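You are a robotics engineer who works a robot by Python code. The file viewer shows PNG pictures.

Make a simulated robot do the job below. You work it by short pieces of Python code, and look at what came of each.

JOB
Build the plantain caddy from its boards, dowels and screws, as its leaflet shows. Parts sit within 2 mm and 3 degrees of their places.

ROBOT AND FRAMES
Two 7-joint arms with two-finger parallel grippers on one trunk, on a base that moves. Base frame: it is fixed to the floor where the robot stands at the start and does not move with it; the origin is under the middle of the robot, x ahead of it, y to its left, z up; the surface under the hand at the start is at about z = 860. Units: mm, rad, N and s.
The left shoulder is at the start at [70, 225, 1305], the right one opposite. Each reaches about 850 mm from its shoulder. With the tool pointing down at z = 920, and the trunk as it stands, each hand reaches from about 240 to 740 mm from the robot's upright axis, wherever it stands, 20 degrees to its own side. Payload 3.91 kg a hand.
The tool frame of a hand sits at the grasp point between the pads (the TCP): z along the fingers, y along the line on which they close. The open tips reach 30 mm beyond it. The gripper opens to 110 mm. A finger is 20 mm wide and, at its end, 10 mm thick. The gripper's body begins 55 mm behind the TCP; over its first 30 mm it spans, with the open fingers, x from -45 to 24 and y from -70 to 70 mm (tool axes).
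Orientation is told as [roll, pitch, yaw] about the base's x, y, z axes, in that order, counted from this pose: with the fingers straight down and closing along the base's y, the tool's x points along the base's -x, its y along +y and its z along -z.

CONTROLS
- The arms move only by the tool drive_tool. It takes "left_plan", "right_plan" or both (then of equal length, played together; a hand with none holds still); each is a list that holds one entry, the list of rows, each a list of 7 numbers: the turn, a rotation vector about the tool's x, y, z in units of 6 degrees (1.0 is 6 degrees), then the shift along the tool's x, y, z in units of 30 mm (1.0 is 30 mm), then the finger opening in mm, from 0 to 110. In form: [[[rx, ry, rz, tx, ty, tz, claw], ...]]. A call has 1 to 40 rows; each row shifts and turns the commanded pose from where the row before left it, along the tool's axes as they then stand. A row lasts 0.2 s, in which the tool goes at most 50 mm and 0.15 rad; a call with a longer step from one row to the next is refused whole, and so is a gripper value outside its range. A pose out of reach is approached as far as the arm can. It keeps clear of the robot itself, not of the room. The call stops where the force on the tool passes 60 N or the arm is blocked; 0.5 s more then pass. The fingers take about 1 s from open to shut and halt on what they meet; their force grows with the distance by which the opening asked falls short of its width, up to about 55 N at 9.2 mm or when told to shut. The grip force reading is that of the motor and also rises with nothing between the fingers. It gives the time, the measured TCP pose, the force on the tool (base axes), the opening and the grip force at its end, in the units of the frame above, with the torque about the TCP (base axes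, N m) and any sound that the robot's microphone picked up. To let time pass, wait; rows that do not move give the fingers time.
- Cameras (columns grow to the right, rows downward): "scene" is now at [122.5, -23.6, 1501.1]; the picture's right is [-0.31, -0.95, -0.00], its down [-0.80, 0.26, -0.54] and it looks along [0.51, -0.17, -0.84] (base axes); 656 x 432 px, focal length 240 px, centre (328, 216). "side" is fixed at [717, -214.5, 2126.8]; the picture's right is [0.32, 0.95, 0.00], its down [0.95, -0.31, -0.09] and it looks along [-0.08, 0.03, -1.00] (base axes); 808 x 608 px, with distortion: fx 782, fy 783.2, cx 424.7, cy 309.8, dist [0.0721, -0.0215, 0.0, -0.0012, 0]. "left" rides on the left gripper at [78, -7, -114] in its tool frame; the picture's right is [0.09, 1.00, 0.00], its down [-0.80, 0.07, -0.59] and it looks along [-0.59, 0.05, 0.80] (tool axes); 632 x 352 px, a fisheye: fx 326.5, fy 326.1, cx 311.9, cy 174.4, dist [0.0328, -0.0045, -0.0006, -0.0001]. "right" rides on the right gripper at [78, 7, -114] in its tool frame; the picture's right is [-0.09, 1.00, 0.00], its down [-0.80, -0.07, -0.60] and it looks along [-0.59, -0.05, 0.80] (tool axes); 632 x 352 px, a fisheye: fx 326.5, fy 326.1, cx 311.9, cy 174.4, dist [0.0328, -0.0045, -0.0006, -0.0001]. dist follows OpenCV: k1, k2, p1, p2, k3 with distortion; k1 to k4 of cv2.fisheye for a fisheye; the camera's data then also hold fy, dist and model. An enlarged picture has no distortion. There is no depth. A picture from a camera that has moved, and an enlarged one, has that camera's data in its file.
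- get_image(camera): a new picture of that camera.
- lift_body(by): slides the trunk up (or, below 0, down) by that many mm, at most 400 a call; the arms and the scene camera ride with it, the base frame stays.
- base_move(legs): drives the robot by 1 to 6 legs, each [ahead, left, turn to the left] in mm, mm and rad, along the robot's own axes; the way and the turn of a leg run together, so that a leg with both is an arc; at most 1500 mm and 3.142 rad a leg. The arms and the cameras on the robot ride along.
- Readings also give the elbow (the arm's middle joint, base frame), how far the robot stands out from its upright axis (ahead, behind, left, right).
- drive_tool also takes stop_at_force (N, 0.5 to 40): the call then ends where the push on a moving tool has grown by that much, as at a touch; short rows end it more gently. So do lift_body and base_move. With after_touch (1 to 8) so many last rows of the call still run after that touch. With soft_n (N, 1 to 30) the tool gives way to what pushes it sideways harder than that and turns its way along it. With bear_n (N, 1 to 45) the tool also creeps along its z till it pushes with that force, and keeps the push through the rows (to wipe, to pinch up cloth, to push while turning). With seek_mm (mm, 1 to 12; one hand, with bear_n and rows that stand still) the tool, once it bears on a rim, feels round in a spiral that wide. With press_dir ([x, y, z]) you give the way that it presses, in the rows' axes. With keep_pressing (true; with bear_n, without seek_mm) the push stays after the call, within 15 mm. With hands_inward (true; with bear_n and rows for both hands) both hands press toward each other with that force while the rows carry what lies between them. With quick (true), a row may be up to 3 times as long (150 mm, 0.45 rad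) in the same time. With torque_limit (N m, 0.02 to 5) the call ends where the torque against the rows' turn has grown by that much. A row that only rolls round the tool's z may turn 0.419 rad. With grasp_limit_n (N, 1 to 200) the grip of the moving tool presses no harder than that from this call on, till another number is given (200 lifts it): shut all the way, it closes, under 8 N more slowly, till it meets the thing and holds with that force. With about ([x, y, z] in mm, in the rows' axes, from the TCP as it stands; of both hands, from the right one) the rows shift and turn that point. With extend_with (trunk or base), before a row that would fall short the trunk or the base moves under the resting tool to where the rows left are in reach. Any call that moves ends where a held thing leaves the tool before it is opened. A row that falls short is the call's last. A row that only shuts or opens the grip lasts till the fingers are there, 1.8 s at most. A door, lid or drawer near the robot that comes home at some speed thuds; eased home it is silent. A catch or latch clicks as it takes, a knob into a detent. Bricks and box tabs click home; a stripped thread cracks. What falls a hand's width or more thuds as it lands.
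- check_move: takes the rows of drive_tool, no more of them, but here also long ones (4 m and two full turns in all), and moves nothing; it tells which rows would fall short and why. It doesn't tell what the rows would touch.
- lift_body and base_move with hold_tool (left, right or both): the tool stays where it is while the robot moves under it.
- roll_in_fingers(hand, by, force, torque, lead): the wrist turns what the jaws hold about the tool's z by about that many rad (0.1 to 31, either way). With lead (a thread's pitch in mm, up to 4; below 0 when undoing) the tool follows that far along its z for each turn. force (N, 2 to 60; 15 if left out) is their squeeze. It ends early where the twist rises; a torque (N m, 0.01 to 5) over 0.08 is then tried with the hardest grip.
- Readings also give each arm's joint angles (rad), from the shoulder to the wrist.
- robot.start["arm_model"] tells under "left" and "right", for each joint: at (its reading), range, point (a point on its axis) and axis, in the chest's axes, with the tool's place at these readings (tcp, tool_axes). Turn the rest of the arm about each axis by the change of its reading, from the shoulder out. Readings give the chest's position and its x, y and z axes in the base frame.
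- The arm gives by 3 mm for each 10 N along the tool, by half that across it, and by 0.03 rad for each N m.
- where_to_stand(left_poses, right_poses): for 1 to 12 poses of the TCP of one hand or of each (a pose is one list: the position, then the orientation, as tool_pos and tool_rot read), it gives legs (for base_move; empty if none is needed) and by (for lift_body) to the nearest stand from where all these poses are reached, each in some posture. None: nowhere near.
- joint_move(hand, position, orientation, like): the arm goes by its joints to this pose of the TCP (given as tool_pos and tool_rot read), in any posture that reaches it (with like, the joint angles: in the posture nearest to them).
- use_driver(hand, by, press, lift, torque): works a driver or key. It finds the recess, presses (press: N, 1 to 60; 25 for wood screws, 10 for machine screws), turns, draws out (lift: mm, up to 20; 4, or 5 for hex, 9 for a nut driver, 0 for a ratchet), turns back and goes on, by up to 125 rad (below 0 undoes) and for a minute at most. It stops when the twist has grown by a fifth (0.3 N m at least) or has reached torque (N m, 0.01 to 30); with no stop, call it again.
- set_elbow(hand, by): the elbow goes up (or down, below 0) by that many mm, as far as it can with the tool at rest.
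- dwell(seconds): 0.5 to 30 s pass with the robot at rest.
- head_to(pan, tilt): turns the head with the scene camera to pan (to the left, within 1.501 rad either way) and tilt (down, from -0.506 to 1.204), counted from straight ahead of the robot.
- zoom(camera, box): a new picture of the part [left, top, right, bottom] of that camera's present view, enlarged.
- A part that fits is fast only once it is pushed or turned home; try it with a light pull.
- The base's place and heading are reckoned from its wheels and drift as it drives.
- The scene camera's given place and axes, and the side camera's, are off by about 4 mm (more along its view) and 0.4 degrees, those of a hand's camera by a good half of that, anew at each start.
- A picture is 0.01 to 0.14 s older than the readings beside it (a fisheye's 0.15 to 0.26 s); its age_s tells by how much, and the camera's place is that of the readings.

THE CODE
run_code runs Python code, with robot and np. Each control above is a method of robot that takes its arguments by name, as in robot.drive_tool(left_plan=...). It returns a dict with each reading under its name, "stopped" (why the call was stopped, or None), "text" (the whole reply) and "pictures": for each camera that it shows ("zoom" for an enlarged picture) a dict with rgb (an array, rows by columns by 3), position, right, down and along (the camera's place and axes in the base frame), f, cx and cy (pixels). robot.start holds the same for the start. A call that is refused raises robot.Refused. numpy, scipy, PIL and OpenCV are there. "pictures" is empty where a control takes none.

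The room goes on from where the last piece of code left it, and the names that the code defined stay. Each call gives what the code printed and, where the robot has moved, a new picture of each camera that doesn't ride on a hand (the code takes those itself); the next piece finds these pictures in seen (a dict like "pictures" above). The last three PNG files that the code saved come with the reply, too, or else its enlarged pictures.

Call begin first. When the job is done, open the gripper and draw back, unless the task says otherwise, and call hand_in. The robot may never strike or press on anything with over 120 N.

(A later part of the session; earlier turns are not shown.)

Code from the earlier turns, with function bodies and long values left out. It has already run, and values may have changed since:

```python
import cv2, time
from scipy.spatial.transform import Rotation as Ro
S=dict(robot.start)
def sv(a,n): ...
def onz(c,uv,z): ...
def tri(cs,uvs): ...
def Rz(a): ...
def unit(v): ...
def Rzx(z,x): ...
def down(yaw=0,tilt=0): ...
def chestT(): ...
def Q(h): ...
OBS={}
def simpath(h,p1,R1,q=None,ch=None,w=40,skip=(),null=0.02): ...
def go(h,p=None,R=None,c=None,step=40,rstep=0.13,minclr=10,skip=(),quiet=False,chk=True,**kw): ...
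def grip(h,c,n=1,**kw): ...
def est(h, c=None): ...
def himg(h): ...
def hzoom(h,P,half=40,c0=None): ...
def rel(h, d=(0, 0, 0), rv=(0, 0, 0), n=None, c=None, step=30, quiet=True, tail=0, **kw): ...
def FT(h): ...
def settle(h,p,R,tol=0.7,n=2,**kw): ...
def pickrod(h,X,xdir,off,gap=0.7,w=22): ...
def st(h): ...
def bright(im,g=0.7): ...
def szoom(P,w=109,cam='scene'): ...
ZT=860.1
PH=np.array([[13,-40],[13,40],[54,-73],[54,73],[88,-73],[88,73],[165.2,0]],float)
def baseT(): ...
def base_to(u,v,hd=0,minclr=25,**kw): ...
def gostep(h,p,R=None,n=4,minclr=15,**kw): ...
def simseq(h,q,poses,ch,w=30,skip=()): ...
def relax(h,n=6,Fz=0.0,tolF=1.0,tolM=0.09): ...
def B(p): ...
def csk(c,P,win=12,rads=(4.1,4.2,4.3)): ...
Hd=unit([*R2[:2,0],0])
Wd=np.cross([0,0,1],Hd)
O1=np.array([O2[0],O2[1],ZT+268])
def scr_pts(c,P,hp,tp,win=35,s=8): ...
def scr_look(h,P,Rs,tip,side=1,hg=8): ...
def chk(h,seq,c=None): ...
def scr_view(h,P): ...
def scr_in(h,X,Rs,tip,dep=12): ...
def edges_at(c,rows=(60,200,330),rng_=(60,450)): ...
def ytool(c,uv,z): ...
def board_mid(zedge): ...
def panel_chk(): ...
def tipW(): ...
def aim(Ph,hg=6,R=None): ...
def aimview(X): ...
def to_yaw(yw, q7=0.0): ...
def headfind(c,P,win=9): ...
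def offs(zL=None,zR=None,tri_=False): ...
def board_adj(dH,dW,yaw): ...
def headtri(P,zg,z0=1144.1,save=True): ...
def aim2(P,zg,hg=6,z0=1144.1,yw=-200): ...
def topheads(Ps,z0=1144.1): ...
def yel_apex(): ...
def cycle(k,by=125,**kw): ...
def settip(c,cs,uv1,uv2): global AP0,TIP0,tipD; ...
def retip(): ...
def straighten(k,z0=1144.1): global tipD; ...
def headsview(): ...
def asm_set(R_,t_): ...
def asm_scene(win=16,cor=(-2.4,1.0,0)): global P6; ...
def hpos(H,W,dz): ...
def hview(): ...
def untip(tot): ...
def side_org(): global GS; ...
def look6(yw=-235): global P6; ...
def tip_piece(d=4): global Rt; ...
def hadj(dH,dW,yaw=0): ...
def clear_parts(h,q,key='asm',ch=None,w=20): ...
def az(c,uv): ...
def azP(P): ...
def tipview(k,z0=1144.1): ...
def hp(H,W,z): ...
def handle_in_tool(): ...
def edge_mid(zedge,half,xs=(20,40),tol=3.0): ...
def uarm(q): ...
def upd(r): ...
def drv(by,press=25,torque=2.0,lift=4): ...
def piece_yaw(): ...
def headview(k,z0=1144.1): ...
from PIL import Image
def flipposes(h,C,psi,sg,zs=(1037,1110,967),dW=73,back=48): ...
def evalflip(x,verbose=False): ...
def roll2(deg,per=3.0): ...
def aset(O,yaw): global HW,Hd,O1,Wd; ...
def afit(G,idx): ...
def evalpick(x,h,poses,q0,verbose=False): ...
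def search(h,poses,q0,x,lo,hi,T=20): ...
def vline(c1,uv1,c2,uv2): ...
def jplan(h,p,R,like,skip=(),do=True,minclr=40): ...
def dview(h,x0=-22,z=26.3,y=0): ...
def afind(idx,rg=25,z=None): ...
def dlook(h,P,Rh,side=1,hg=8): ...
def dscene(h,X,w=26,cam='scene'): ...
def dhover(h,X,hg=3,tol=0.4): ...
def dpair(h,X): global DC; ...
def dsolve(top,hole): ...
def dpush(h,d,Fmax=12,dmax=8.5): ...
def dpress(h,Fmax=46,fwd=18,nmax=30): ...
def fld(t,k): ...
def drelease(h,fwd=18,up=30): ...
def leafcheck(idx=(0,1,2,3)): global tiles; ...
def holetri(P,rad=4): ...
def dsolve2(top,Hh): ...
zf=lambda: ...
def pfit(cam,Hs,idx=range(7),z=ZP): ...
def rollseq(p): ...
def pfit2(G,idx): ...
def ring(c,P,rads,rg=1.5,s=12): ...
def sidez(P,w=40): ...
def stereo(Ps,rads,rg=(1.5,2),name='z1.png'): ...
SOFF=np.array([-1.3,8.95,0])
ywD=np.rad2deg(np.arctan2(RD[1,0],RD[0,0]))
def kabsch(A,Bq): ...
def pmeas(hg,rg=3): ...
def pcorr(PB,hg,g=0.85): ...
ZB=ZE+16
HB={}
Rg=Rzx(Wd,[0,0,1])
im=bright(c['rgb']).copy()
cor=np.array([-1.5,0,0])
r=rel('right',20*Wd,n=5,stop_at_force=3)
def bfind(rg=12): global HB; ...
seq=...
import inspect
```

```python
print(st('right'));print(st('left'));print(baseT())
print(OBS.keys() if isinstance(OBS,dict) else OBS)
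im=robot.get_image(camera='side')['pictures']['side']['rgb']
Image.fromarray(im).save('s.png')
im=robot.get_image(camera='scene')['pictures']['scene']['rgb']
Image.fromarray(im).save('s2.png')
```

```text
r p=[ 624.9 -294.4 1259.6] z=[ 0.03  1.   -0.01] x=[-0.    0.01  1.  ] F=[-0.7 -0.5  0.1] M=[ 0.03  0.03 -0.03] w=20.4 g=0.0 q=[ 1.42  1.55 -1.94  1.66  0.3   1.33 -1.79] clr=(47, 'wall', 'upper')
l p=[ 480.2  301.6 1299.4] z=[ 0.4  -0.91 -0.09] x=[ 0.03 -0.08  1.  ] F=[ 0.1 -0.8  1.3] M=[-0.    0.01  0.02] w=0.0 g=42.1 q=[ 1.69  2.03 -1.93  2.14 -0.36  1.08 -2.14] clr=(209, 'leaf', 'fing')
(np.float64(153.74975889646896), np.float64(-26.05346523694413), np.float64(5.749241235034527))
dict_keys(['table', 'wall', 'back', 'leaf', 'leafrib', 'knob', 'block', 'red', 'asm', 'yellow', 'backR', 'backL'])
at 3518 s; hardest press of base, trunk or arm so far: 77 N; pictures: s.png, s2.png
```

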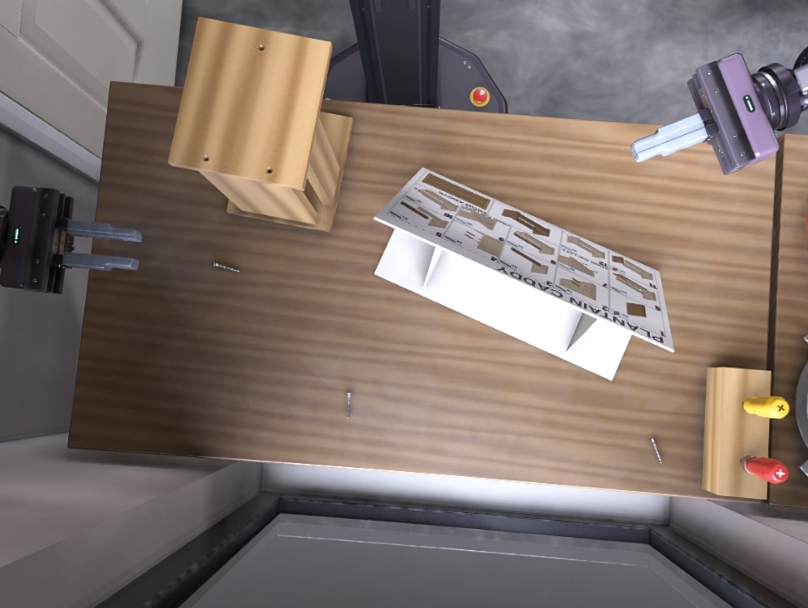

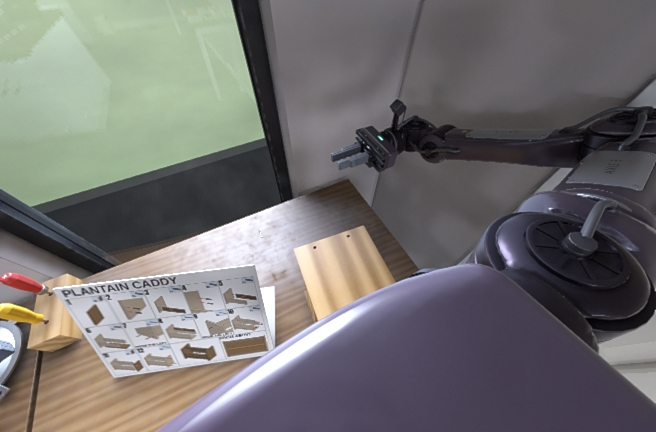

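```python
h='right'
print(chk(h,seq))
q=Q(h)
for p,R in seq:
    q,e,w=simpath(h,p,R,q=q,w=20);print(p,q,e,w)
```

```text
(33, 'every row is in reach')
[ 660. -340. 1200.] [ 1.48  1.7  -1.59  2.05 -0.78  0.08 -1.72] 0.0 (41, 'wall', 'upper')
[ 660. -340. 1080.] [ 1.41  1.14 -1.65  1.65 -1.31 -0.16 -0.44] 0.0 (42, 'wall', 'upper')
[ 640. -320. 1000.] [ 1.22  1.05 -1.65  1.54 -1.18 -0.16  0.7 ] 0.0 (69, 'asm', 'body')
[ 600. -288.  935.] [ 1.09  0.99 -1.7   1.57 -1.02 -0.25  0.75] 0.0 (22, 'asm', 'body')
at 3518 s; hardest press of base, trunk or arm so far: 77 N; pictures: scene, side
```

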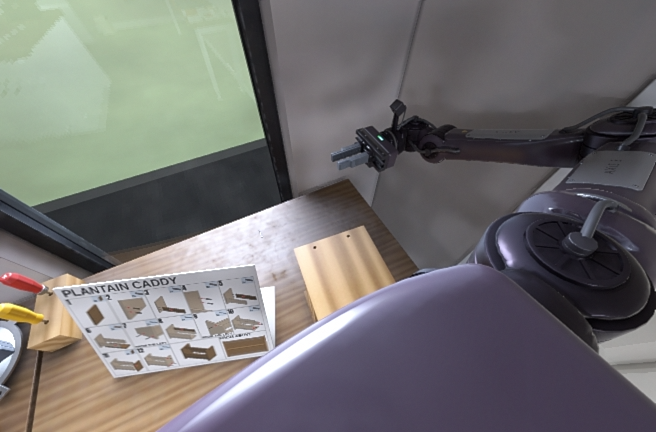

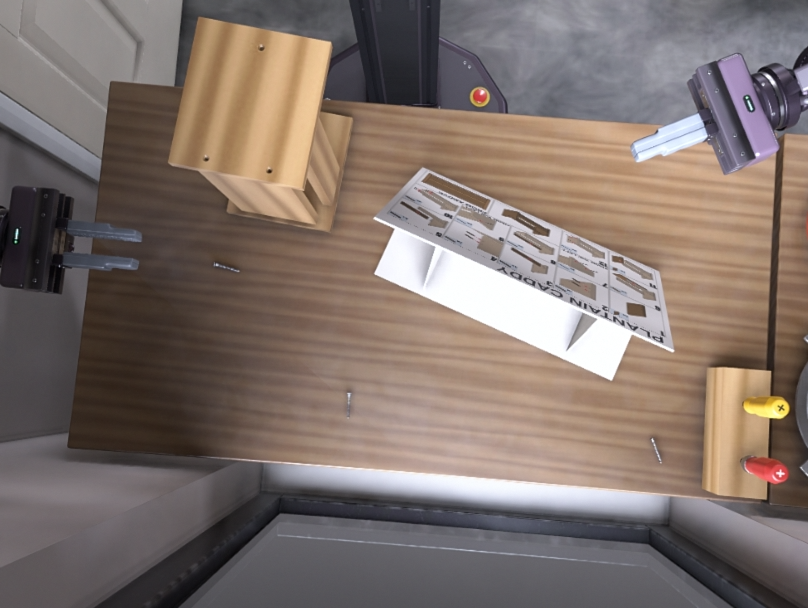

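```python
h='right'
for p,R in seq[:3]:
    gostep(h,p,R,n=3,minclr=15)
print(clear_parts(h,Q(h)))
im=robot.get_image(camera='right')['pictures']['right']['rgb'];sv(im,'z0.png')
```

```text
r p=[ 660.7 -339.  1200.1] z=[ 0.53  0.37 -0.76] x=[0.62 0.44 0.65] F=[0.6 0.4 0.2] M=[ 0.01 -0.01  0.02] w=20.4 g=0.0 q=[ 1.46  1.72 -1.57  2.07 -0.78  0.07 -1.71] clr=(42, 'wall', 'upper')
r p=[ 661.3 -339.7 1079. ] z=[ 0.07 -0.05 -1.  ] x=[ 0.86 -0.5   0.09] F=[ 0.2  0.4 -0.3] M=[ 0.05  0.02 -0.02] w=20.4 g=0.1 q=[ 1.38  1.15 -1.61  1.67 -1.32 -0.18 -0.43] clr=(92, 'wall', 'upper')
r p=[ 640.2 -321.6  999.6] z=[-0.   -0.01 -1.  ] x=[-0.12 -0.99  0.01] F=[ 0.1 -1.  -0.2] M=[ 0.02 -0.04  0.02] w=20.4 g=0.1 q=[ 1.19  1.06 -1.61  1.57 -1.2  -0.18  0.7 ] clr=(66, 'asm', 'body')
{'upper': 193, 'fore': 123, 'wrist': 89, 'wrist2': 91, 'body': 65, 'cam': 146, 'blk': 118, 'fing': 117}
at 3530 s; hardest press of base, trunk or arm so far: 77 N; pictures: scene, side, z0.png
```

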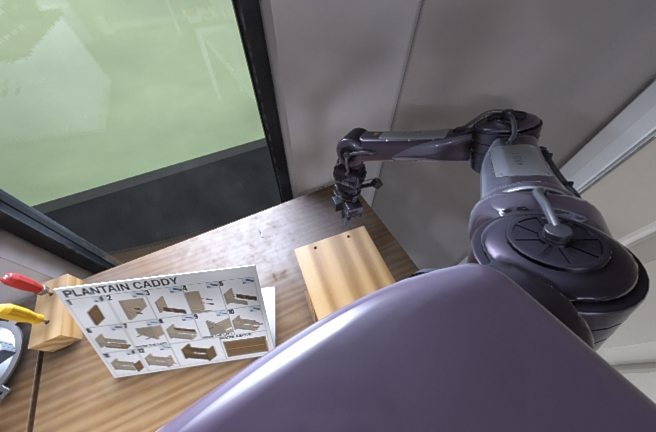

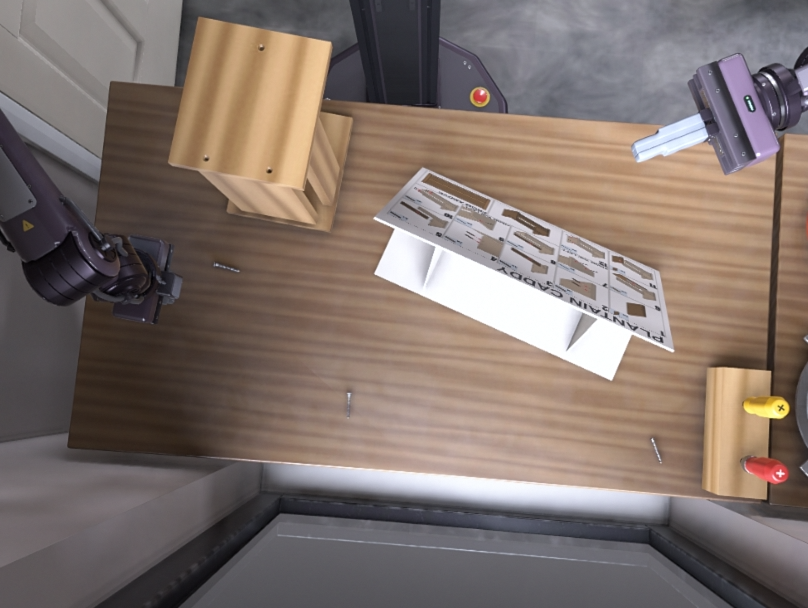

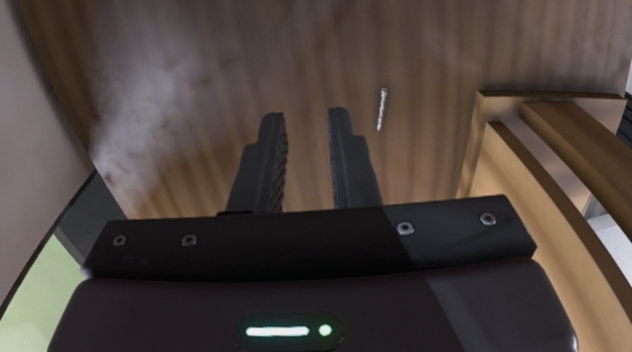

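```python
gostep(h,[606,-288,935],down(83),n=2,minclr=12)
P=np.array([588,-270,ZT+3]);c=scr_view(h,P)
c0=himg(h);sv(c0['rgb'],'z0.png');print(clear_parts(h,Q(h)))
```

```text
r p=[ 607.2 -288.   937.3] z=[ 0. -0. -1.] x=[-0.12 -0.99  0.  ] F=[ 0.4 -0.2  0.2] M=[ 0.01 -0.01  0.01] w=20.4 g=0.1 q=[ 1.06  1.   -1.65  1.57 -1.04 -0.27  0.74] clr=(26, 'asm', 'body')
{'upper': 178, 'fore': 62, 'wrist': 47, 'wrist2': 52, 'body': 26, 'cam': 101, 'blk': 83, 'fing': 78}
at 3532 s; hardest press of base, trunk or arm so far: 77 N; pictures: scene, side, z1.png, z0.png
```

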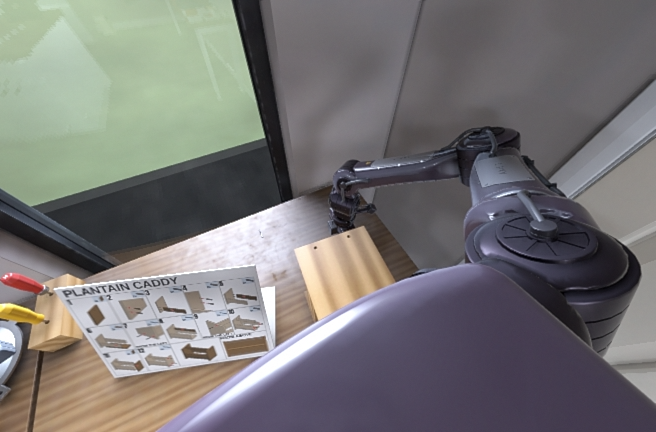

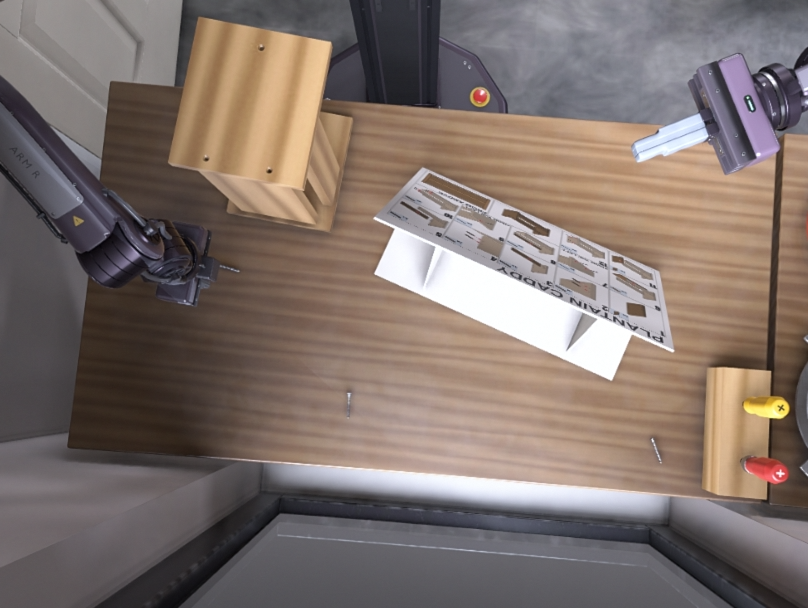

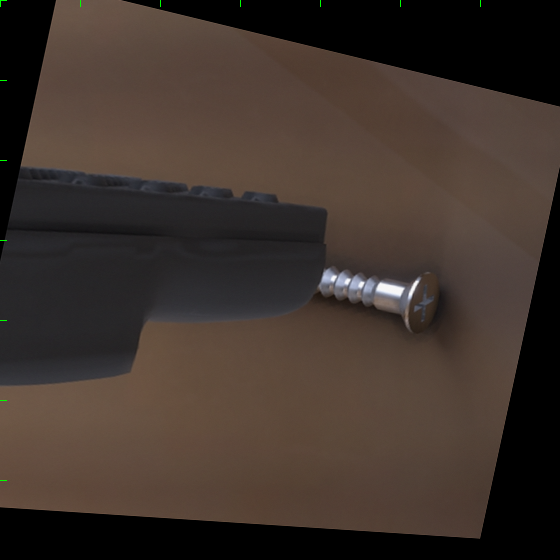

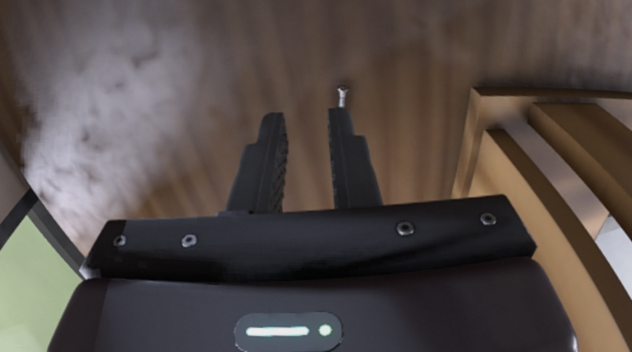

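```python
go(h,[586,-283,925],down(83),c=24,minclr=2)
c=scr_view(h,P)
c0=himg(h);sv(c0['rgb'],'z0.png');print(clear_parts(h,Q(h)))
```

```text
r p=[ 585.6 -282.3  926.1] z=[-0.    0.01 -1.  ] x=[-0.12 -0.99 -0.01] F=[ 0.6 -0.2  0. ] M=[-0.03  0.01  0.01] w=24.0 g=0.0 q=[ 1.02  1.01 -1.66  1.61 -1.01 -0.3   0.75] clr=(4, 'asm', 'body')
{'upper': 177, 'fore': 44, 'wrist': 26, 'wrist2': 31, 'body': 4, 'cam': 83, 'blk': 61, 'fing': 56}
at 3534 s; hardest press of base, trunk or arm so far: 77 N; pictures: scene, side, z1.png, z0.png
```

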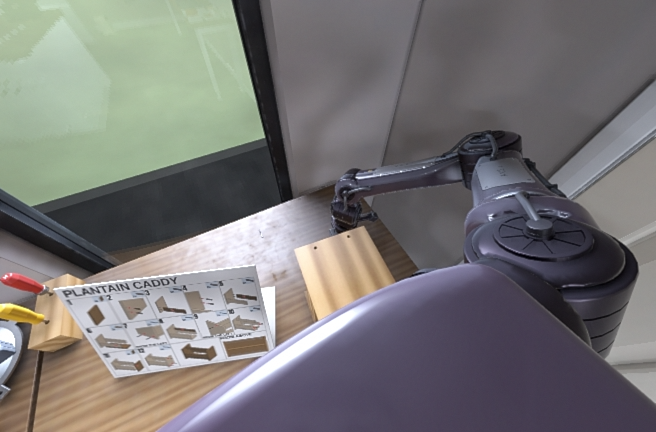

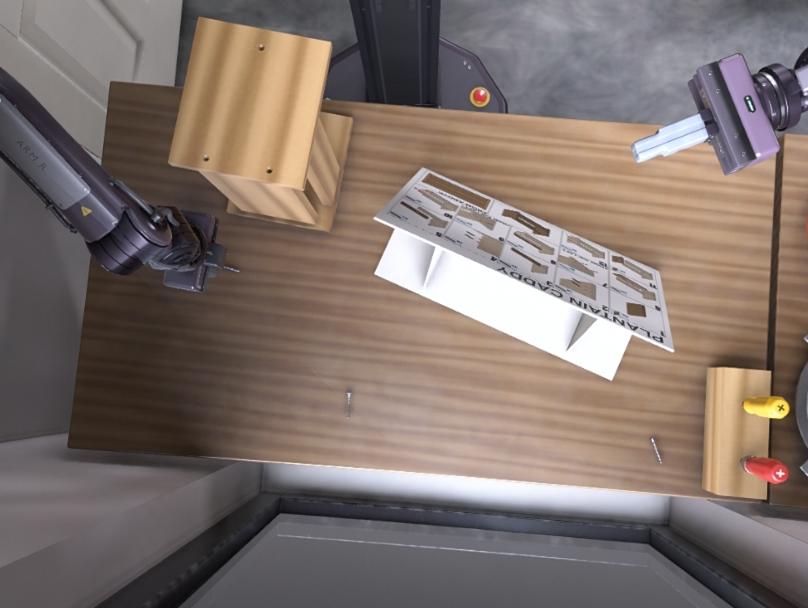

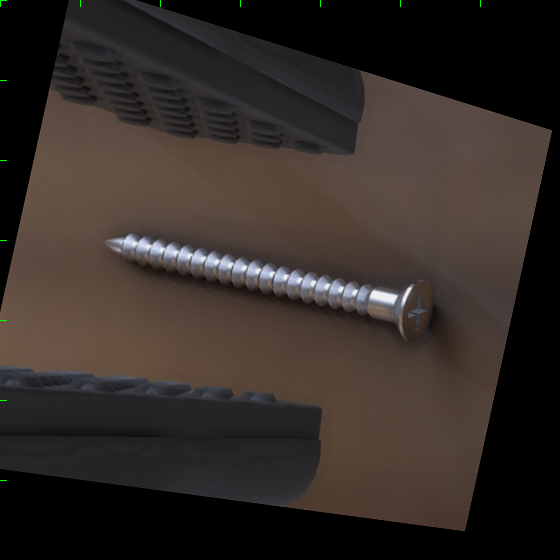

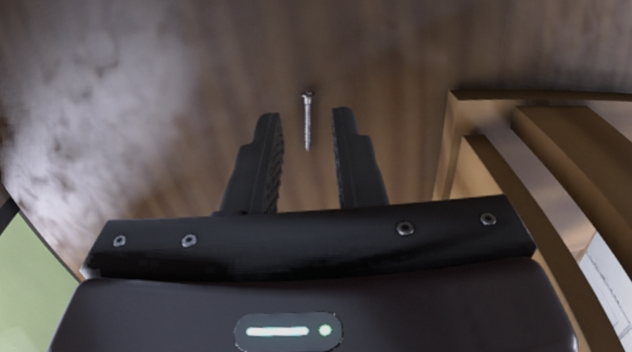

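```python
Hh,Tt=scr_pts(c,P,(419,311),(105,243))
def pickrod(h,X,xdir,off,gap=0.7,w=22,minclr=10):
    xdir=unit([xdir[0],xdir[1],0]);R=Rzx([0,0,-1],xdir);p=np.array([X[0],X[1],ZT+30])+xdir*off
    go(h,p+[0,0,12],R,c=w,quiet=True,minclr=minclr);pe,_=settle(h,p+[0,0,12],R)
    d=p-pe;d[2]-=2
    r=rel(h,d,n=7,stop_at_force=3)
    if not r['stopped']: r=rel(h,[0,0,-3],n=3,stop_at_force=3)
    print('touch',est(h)[0],bool(r['stopped']))
    rel(h,[0,0,gap],n=1)
    grip(h,0);print('grip',S[h+'_gripper_width'],S[h+'_grasp_force'],FT(h))
    rel(h,[0,0,40],n=3,tail=1);print(st(h))
pickrod(h,Hh,Hh-Tt,-13.5,gap=0.5,w=18,minclr=0)
pe,Re=est(h);cz=hzoom(h,pe+Re@[-5,0,28],35);sv(bright(cz['rgb']),'z1.png')
```

```text
head [ 584.06 -287.66  863.8 ] tip [ 592.79 -247.38  861.9 ] len 41.25555773499192
touch [ 586.18 -275.82  890.25] True
grip 2.7 55.2 [0.14 0.03 0.52]
r p=[ 586.9 -275.8  931. ] z=[ 0.01 -0.   -1.  ] x=[-0.21 -0.98  0.  ] F=[0.1 0.1 0.4] M=[-0.01  0.02  0.03] w=2.7 g=54.7 q=[ 1.02  1.   -1.65  1.64 -1.03 -0.32  0.87] clr=(3, 'asm', 'body')
at 3541 s; hardest press of base, trunk or arm so far: 77 N; pictures: scene, side, z1.png
```

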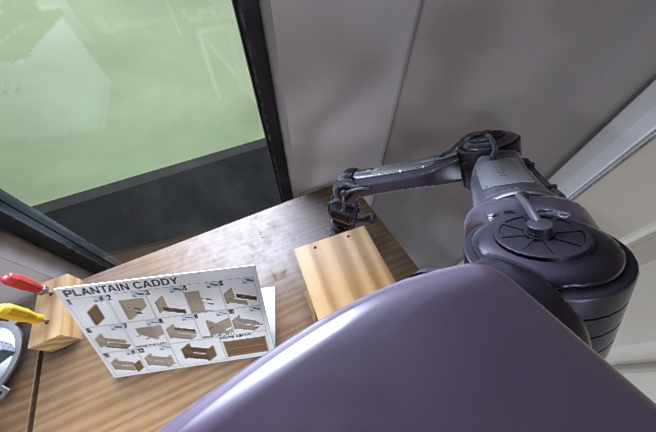

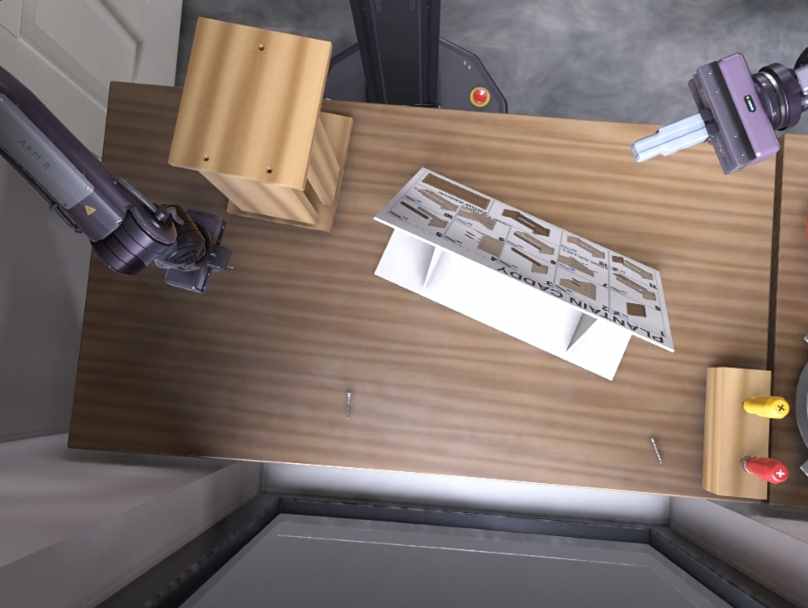

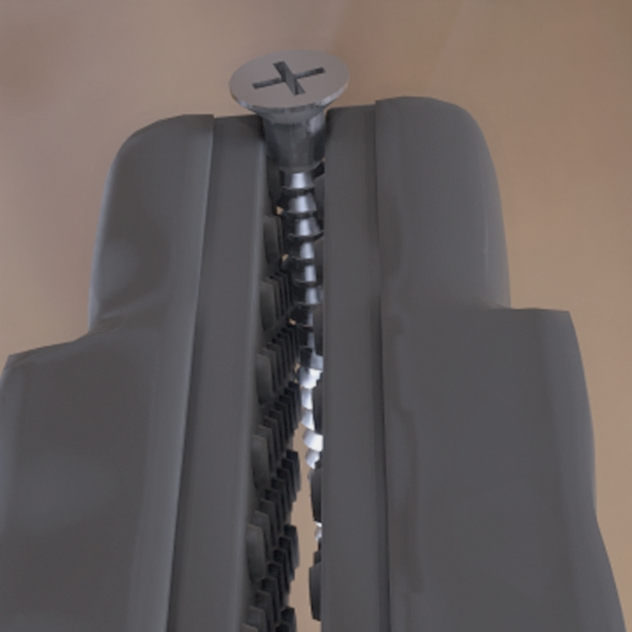

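```python
go(h,[625,-310,985],down(83),minclr=0)
for p,R in [seq[2],seq[1],seq[0]]:
    gostep(h,p,R,n=3,minclr=15)
print(chk(h,[([625,-310,1260],down(268,-90))]),simpath(h,np.array([625,-310,1260.]),down(268,-90),w=5))
sv(himg(h)['rgb'],'z0.png')
```

```text
r p=[ 626.2 -311.6  984.8] z=[ 0.  0. -1.] x=[-0.12 -0.99 -0.  ] F=[-0.  -0.4  0.2] M=[-0.03 -0.03 -0.01] w=2.7 g=55.0 q=[ 1.14  1.06 -1.6   1.6  -1.16 -0.22  0.72] clr=(49, 'asm', 'body')
r p=[ 640.  -319.9  999.9] z=[-0.   -0.01 -1.  ] x=[-0.12 -0.99  0.01] F=[-0.2  0.7  0.3] M=[ 0.02 -0.02 -0.02] w=2.7 g=54.8 q=[ 1.17  1.05 -1.58  1.56 -1.21 -0.19  0.7 ] clr=(65, 'asm', 'body')
r p=[ 659.9 -341.3 1079.1] z=[ 0.08 -0.04 -1.  ] x=[ 0.86 -0.5   0.09] F=[0.3 0.3 0.1] M=[-0.    0.01  0.01] w=2.7 g=54.4 q=[ 1.38  1.15 -1.62  1.67 -1.31 -0.17 -0.44] clr=(90, 'wall', 'upper')
r p=[ 659.4 -340.9 1198.5] z=[ 0.53  0.37 -0.77] x=[0.63 0.44 0.64] F=[ 0.3 -0.3  0. ] M=[-0.03 -0.01  0.  ] w=2.7 g=55.4 q=[ 1.41  1.72 -1.52  2.07 -0.78  0.08 -1.71] clr=(40, 'wall', 'upper')
(10, 'every row is in reach') (array([ 1.29,  1.53, -1.84,  1.59,  0.44,  1.37, -1.68]), np.float64(0.0), (40, 'wall', 'upper'))
at 3550 s; hardest press of base, trunk or arm so far: 77 N; pictures: scene, side, z0.png
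```

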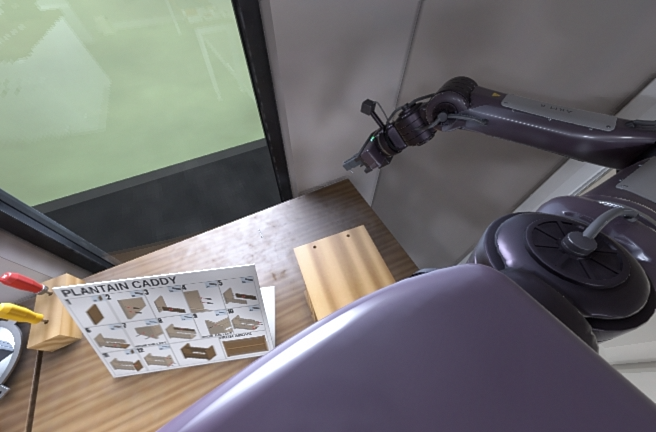

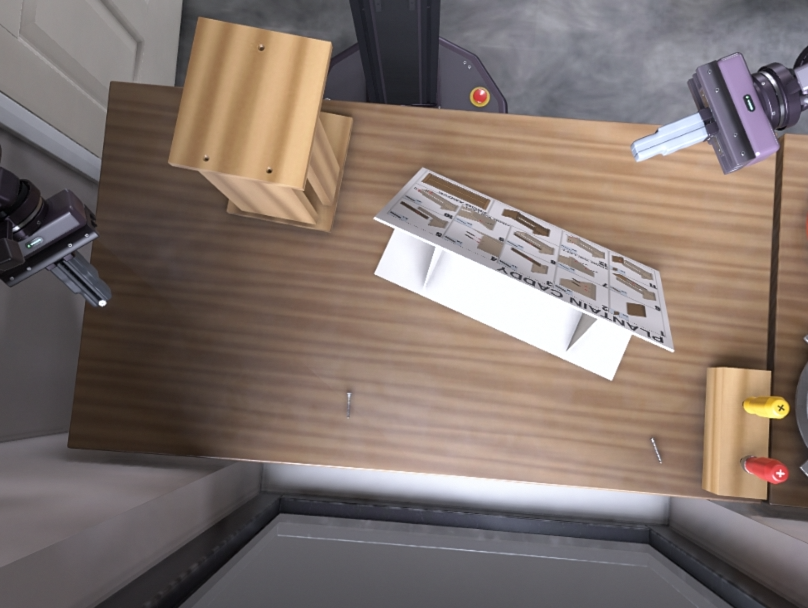

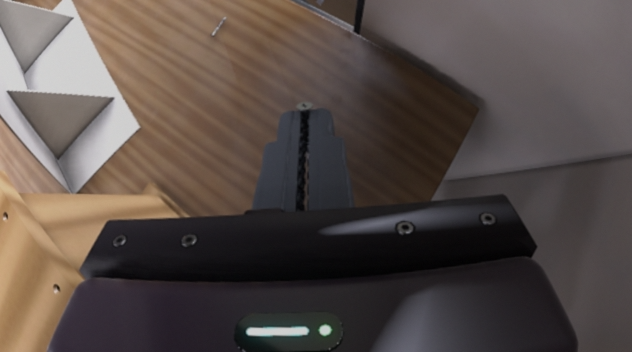

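```python
gostep(h,[625,-300,1265],down(268,-90),n=3,minclr=15)
base_to(60,15,0)
print(st(h))
upd(robot.head_to(pan=-0.6,tilt=0.95))
bfind(25)
print(O1,np.rad2deg(np.arctan2(-Hd[1],-Hd[0])),HB)
```

```text
r p=[ 626.7 -300.7 1264.3] z=[ 0.04  1.   -0.  ] x=[0. 0. 1.] F=[ 0.9  0.5 -0.2] M=[-0.02 -0.02 -0.02] w=2.7 g=54.6 q=[ 1.41  1.56 -1.93  1.65  0.33  1.34 -1.76] clr=(45, 'wall', 'upper')
base [58.2 19.8  0.4] (45, 'wall', 'upper', 'right') None
r p=[ 498.4 -303.6 1265.5] z=[ 0.14  0.99 -0.  ] x=[-0.  0.  1.] F=[ 0.1 -0.7 -0.2] M=[-0.05 -0.01 -0.01] w=2.7 g=55.2 q=[ 1.41  1.55 -1.93  1.65  0.33  1.34 -1.76] clr=(73, 'wall', 'upper')
[3.8, 4.1, 3.7] [[0.3, 1.1], [0.1, 1.2], [-0.3, 0.6]]
O [ 510.86 -188.01 1144.1 ] yaw -6.98 resid(H,W) [[-0.13, -0.02], [-0.18, 0.03], [0.31, -0.01]]
[ 510.86 -188.01 1144.1 ] -6.9800640813250965 {0: array([ 493.09, -226.14, 1160.1 ]), 1: array([ 502.82, -146.73, 1160.1 ]), 6: array([ 346.88, -167.94, 1160.1 ])}
at 3558 s; hardest press of base, trunk or arm so far: 77 N; pictures: scene, side, z0.png
```

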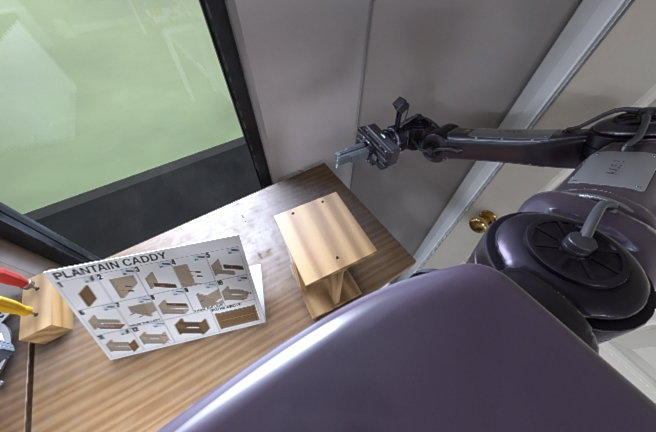

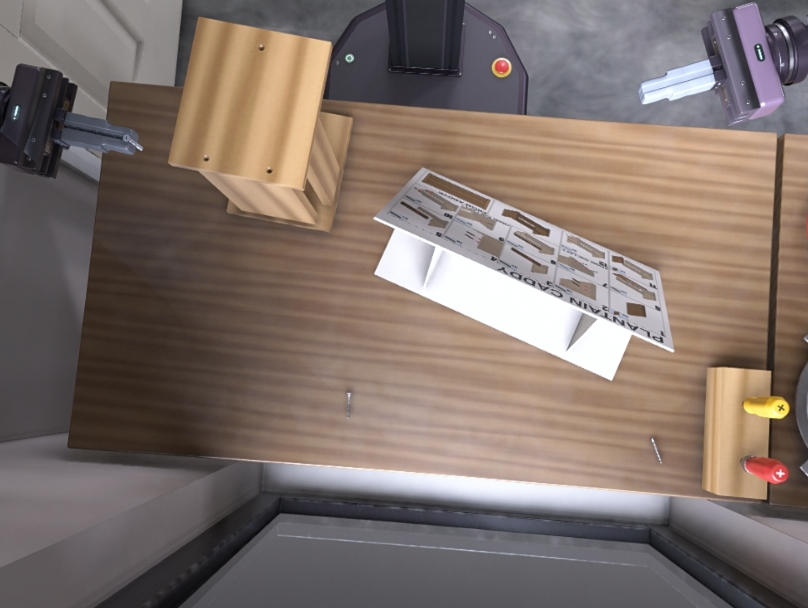

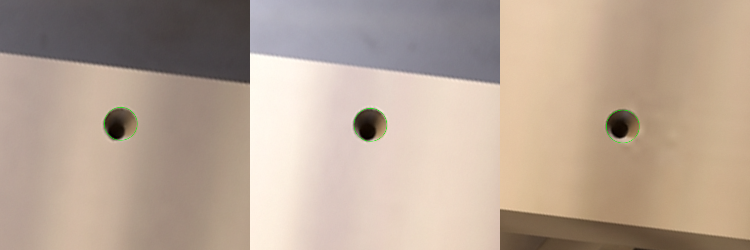

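```python
tipS=np.array([-26.5,0,28.5]);Rs=down(265,-90);print(Rs.round(2))
P=HB[0]-[2.5,0.5,0]
X1,c1=scr_look(h,P,Rs,tipS,side=1.55,hg=10)
print(st(h))
```

```text
[[ 0.    1.    0.09]
 [ 0.   -0.09  1.  ]
 [ 1.    0.   -0.  ]]
hole [ 489.09 -221.89 1160.1 ] 4.3 4.063590049743652 was [ 490.59 -226.64 1160.1 ]
r p=[ 529.3 -258.7 1197.3] z=[0.09 1.   0.  ] x=[ 0. -0.  1.] F=[ 0.2 -0.2 -1. ] M=[-0.03 -0.01 -0.02] w=2.7 g=55.4 q=[ 1.19  1.3  -1.89  1.48  0.55  1.29 -1.71] clr=(30, 'asm', 'fing')
at 3560 s; hardest press of base, trunk or arm so far: 77 N; pictures: scene, side, z1.png
```

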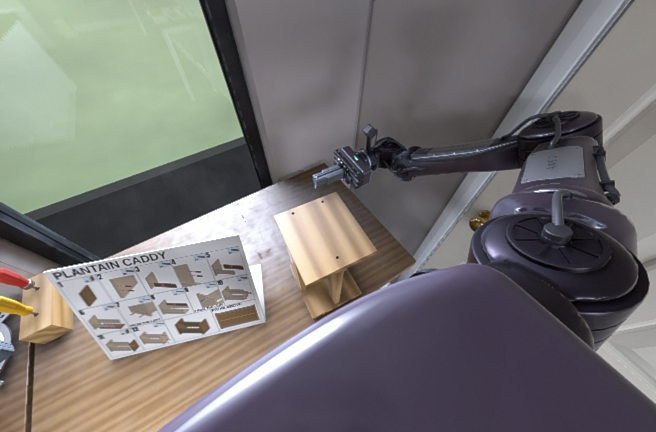

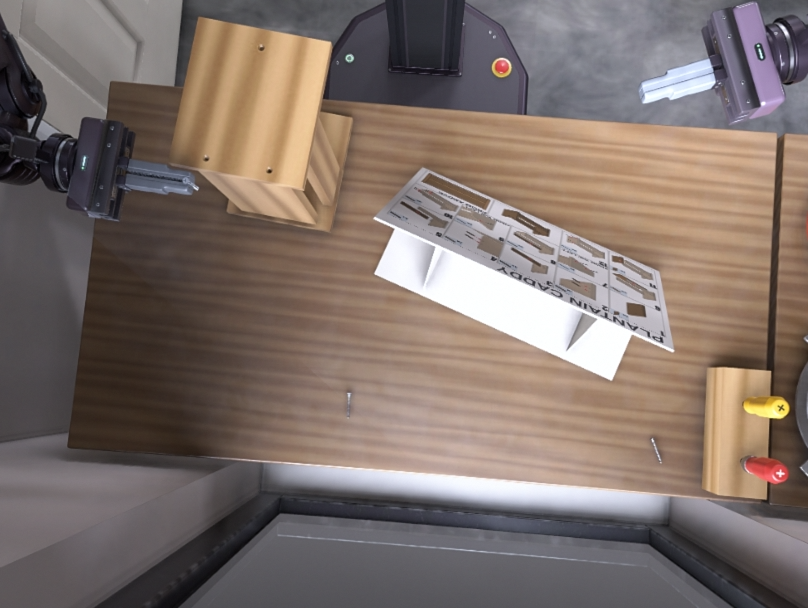

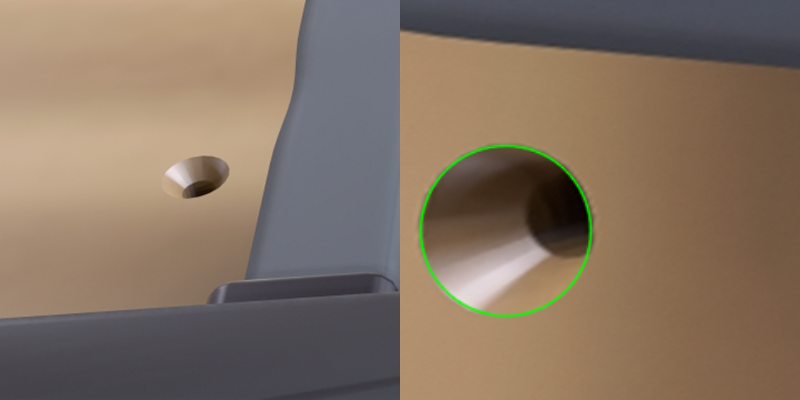

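```python
X=np.array([490,-224.5,ZB])
pe,Re=est(h);d=X+[0,0,7]-(pe+Re@tipS);rel(h,[d[0],d[1],0],n=4,tail=2);rel(h,[0,0,d[2]],n=2,tail=2)
pe,Re=est(h);print(pe+Re@tipS)
print(SOFF)
cA=szoom(HB[0]+[0,0,8],40);cB=sidez(HB[0])
sv(cA['rgb'],'z0.png');sv(cB['rgb'],'z1.png')
```

```text
[ 489.68 -223.16 1167.02]
[-1.3   8.95  0.  ]
at 3562 s; hardest press of base, trunk or arm so far: 77 N; pictures: scene, side, z0.png, z1.png
```

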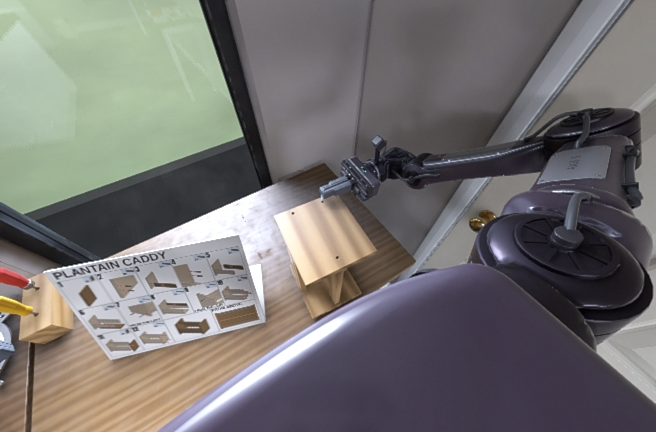

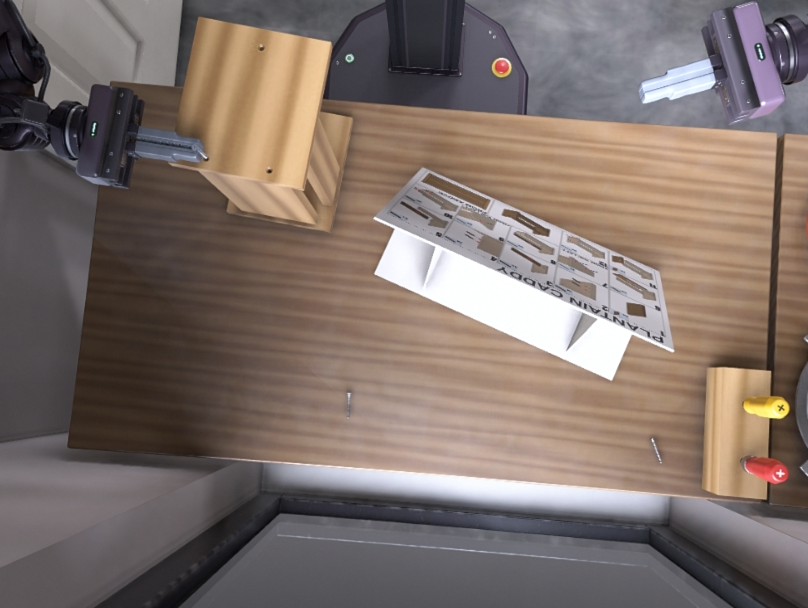

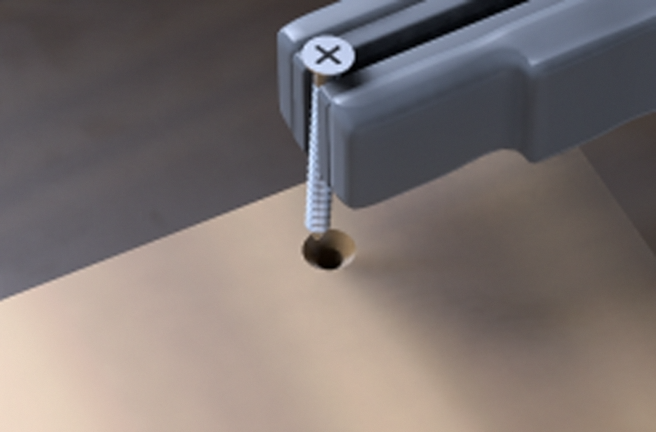

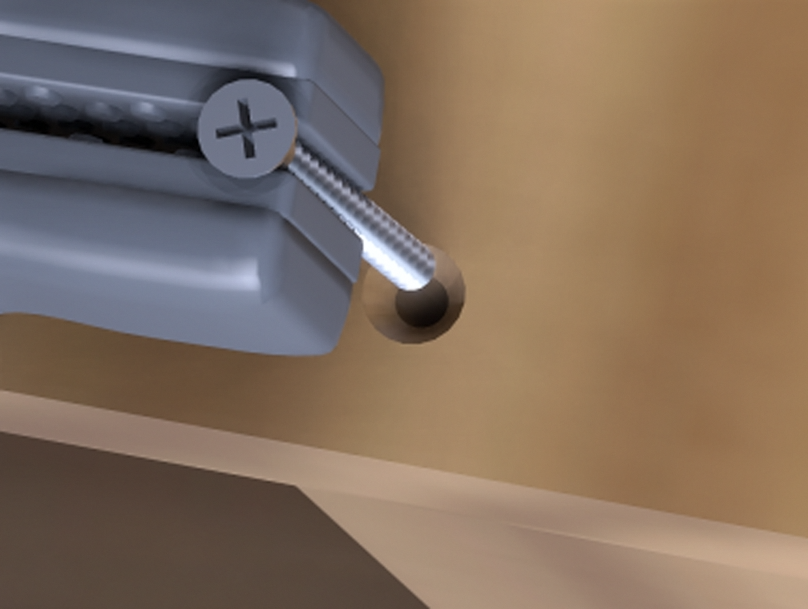

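```python
def relpts(cA,cB,hA,hB,pts,z=None):
    z=ZB if z is None else z
    Ha=onz(cA,hA,z);Hb=onz(cB,hB,z);c2=dict(cB);c2['position']=cB['position']+(Ha-Hb);out=[]
    for a,b in pts:
        Pp,e=tri([cA,c2],[a,b]);out.append(Pp-Ha);print((Pp-Ha).round(2),e.round(2))
    return np.array(out)
o=relpts(cA,cB,(329,249),(414,293),[((328,54),(247,128)),((317.5,224),(413,267))])
ax=unit(o[0]-o[1]);print(ax,np.rad2deg(np.arccos(ax[2])),'tip',o[0]-ax*40)
sv(cv2.resize(cA['rgb'][0:300,220:440],None,fx=3,fy=3,interpolation=cv2.INTER_CUBIC),'z0.png')
```

```text
[-0.18 -0.51 45.48] [0.09 0.09]
[-0.11  2.05  7.71] [0. 0.]
[-0.   -0.07  1.  ] 3.8838142418728183 tip [-0.1   2.2   5.57]
at 3562 s; hardest press of base, trunk or arm so far: 77 N; pictures: z0.png
```

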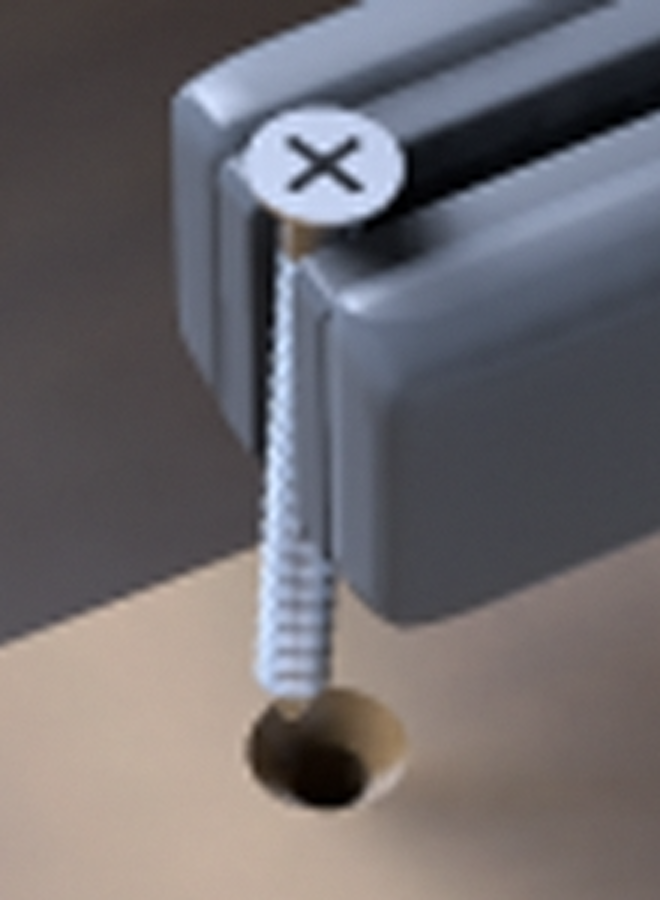

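```python
tipS=np.array([-26.5,0,30.0])
pe,Re=est(h);T=pe+Re@tipS;X=T-[-0.1,2.2,5.57];print(X)
Rn=Ro.from_rotvec(np.deg2rad([-3.7,0,0])).as_matrix()@Re
pe,Re=settle(h,X+[0,0,6]-Rn@tipS,Rn,tol=0.5,n=3);print(pe+Re@tipS-X)
cA=szoom(HB[0]+[0,0,8],40);cB=sidez(HB[0])
sv(cA['rgb'],'z0.png');sv(cB['rgb'],'z1.png')
```

```text
[ 489.91 -223.87 1161.46]
[-1.11 -0.97  6.58]
at 3564 s; hardest press of base, trunk or arm so far: 77 N; pictures: scene, side, z0.png, z1.png
```

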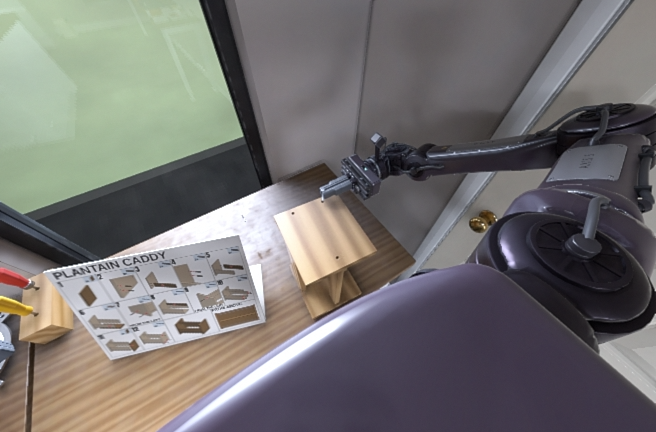

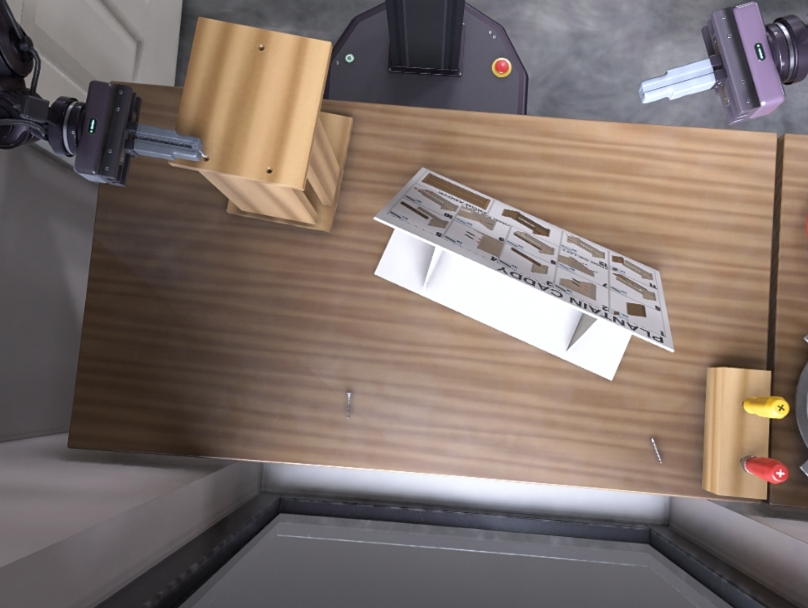

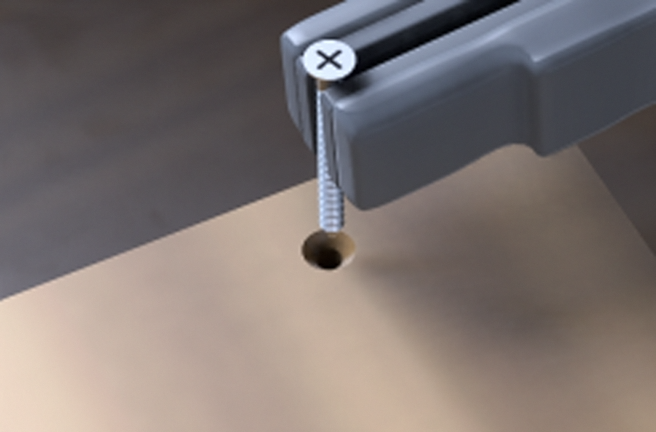

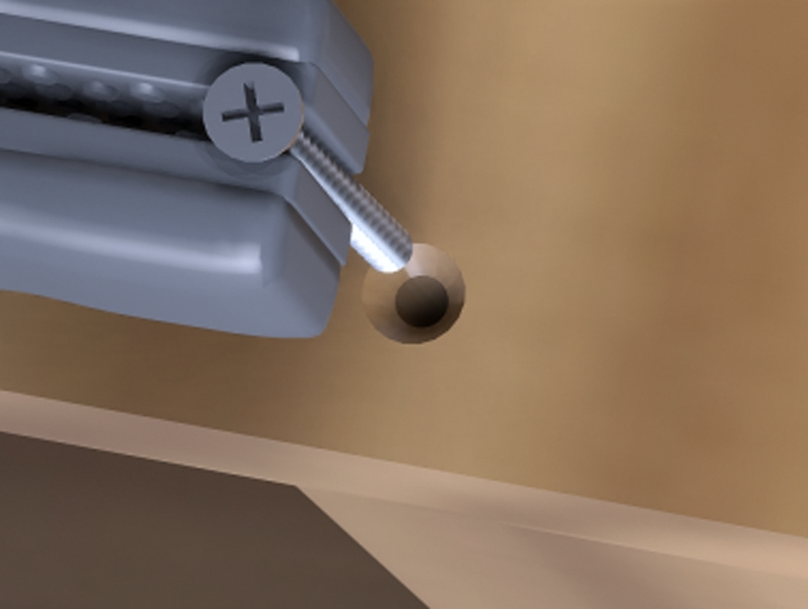

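```python
o=relpts(cA,cB,(329,249),(414,293),[((329,60),(253,112)),((331,222),(390,250))])
ax=unit(o[0]-o[1]);t=o[0]-ax*40;print(ax,'tip',t)
pe,Re=est(h);X=pe+Re@tipS-t;print(X)
scr_in(h,X,Re,tipS,dep=13)
cA=szoom(HB[0]+[0,0,8],40);cB=sidez(HB[0])
sv(cA['rgb'],'z0.png');sv(cB['rgb'],'z1.png')
```

```text
[-1.4  -0.   45.68] [0.01 0.01]
[-1.24  0.24  8.14] [0.04 0.04]
[-0.   -0.01  1.  ] tip [-1.23  0.26  5.68]
[ 490.03 -225.09 1162.36]
err [-0.6   0.31 -1.68]
[-1.02  0.05 -1.64] [-0.05  0.14 -0.22]
[-0.13  0.3   0.11] [ 0.12  0.03 -0.07]
[-0.16 -0.3   0.59] [ 0.34 -0.12 -0.48]
[-0.74 -0.72  1.11] [ 0.12  0.14 -0.27]
[ 0.46 -0.47  5.51] [ 0.06 -0.09  0.15]
[0.45 0.08 5.97] [0.05 0.18 0.26]
[ 0.22 -0.37  7.36] [-0.14 -0.23  0.38]
[-0.04  0.5   9.09] [0.19 0.86 0.16]
[-0.19  0.33 10.99] [0.46 0.25 0.45]
[ 0.01 -0.41 11.74] [0.51 0.7  0.41]
[-0.2  -0.27 13.64] [0.51 0.81 0.19]
at 3579 s; hardest press of base, trunk or arm so far: 77 N; pictures: scene, side, z0.png, z1.png
```

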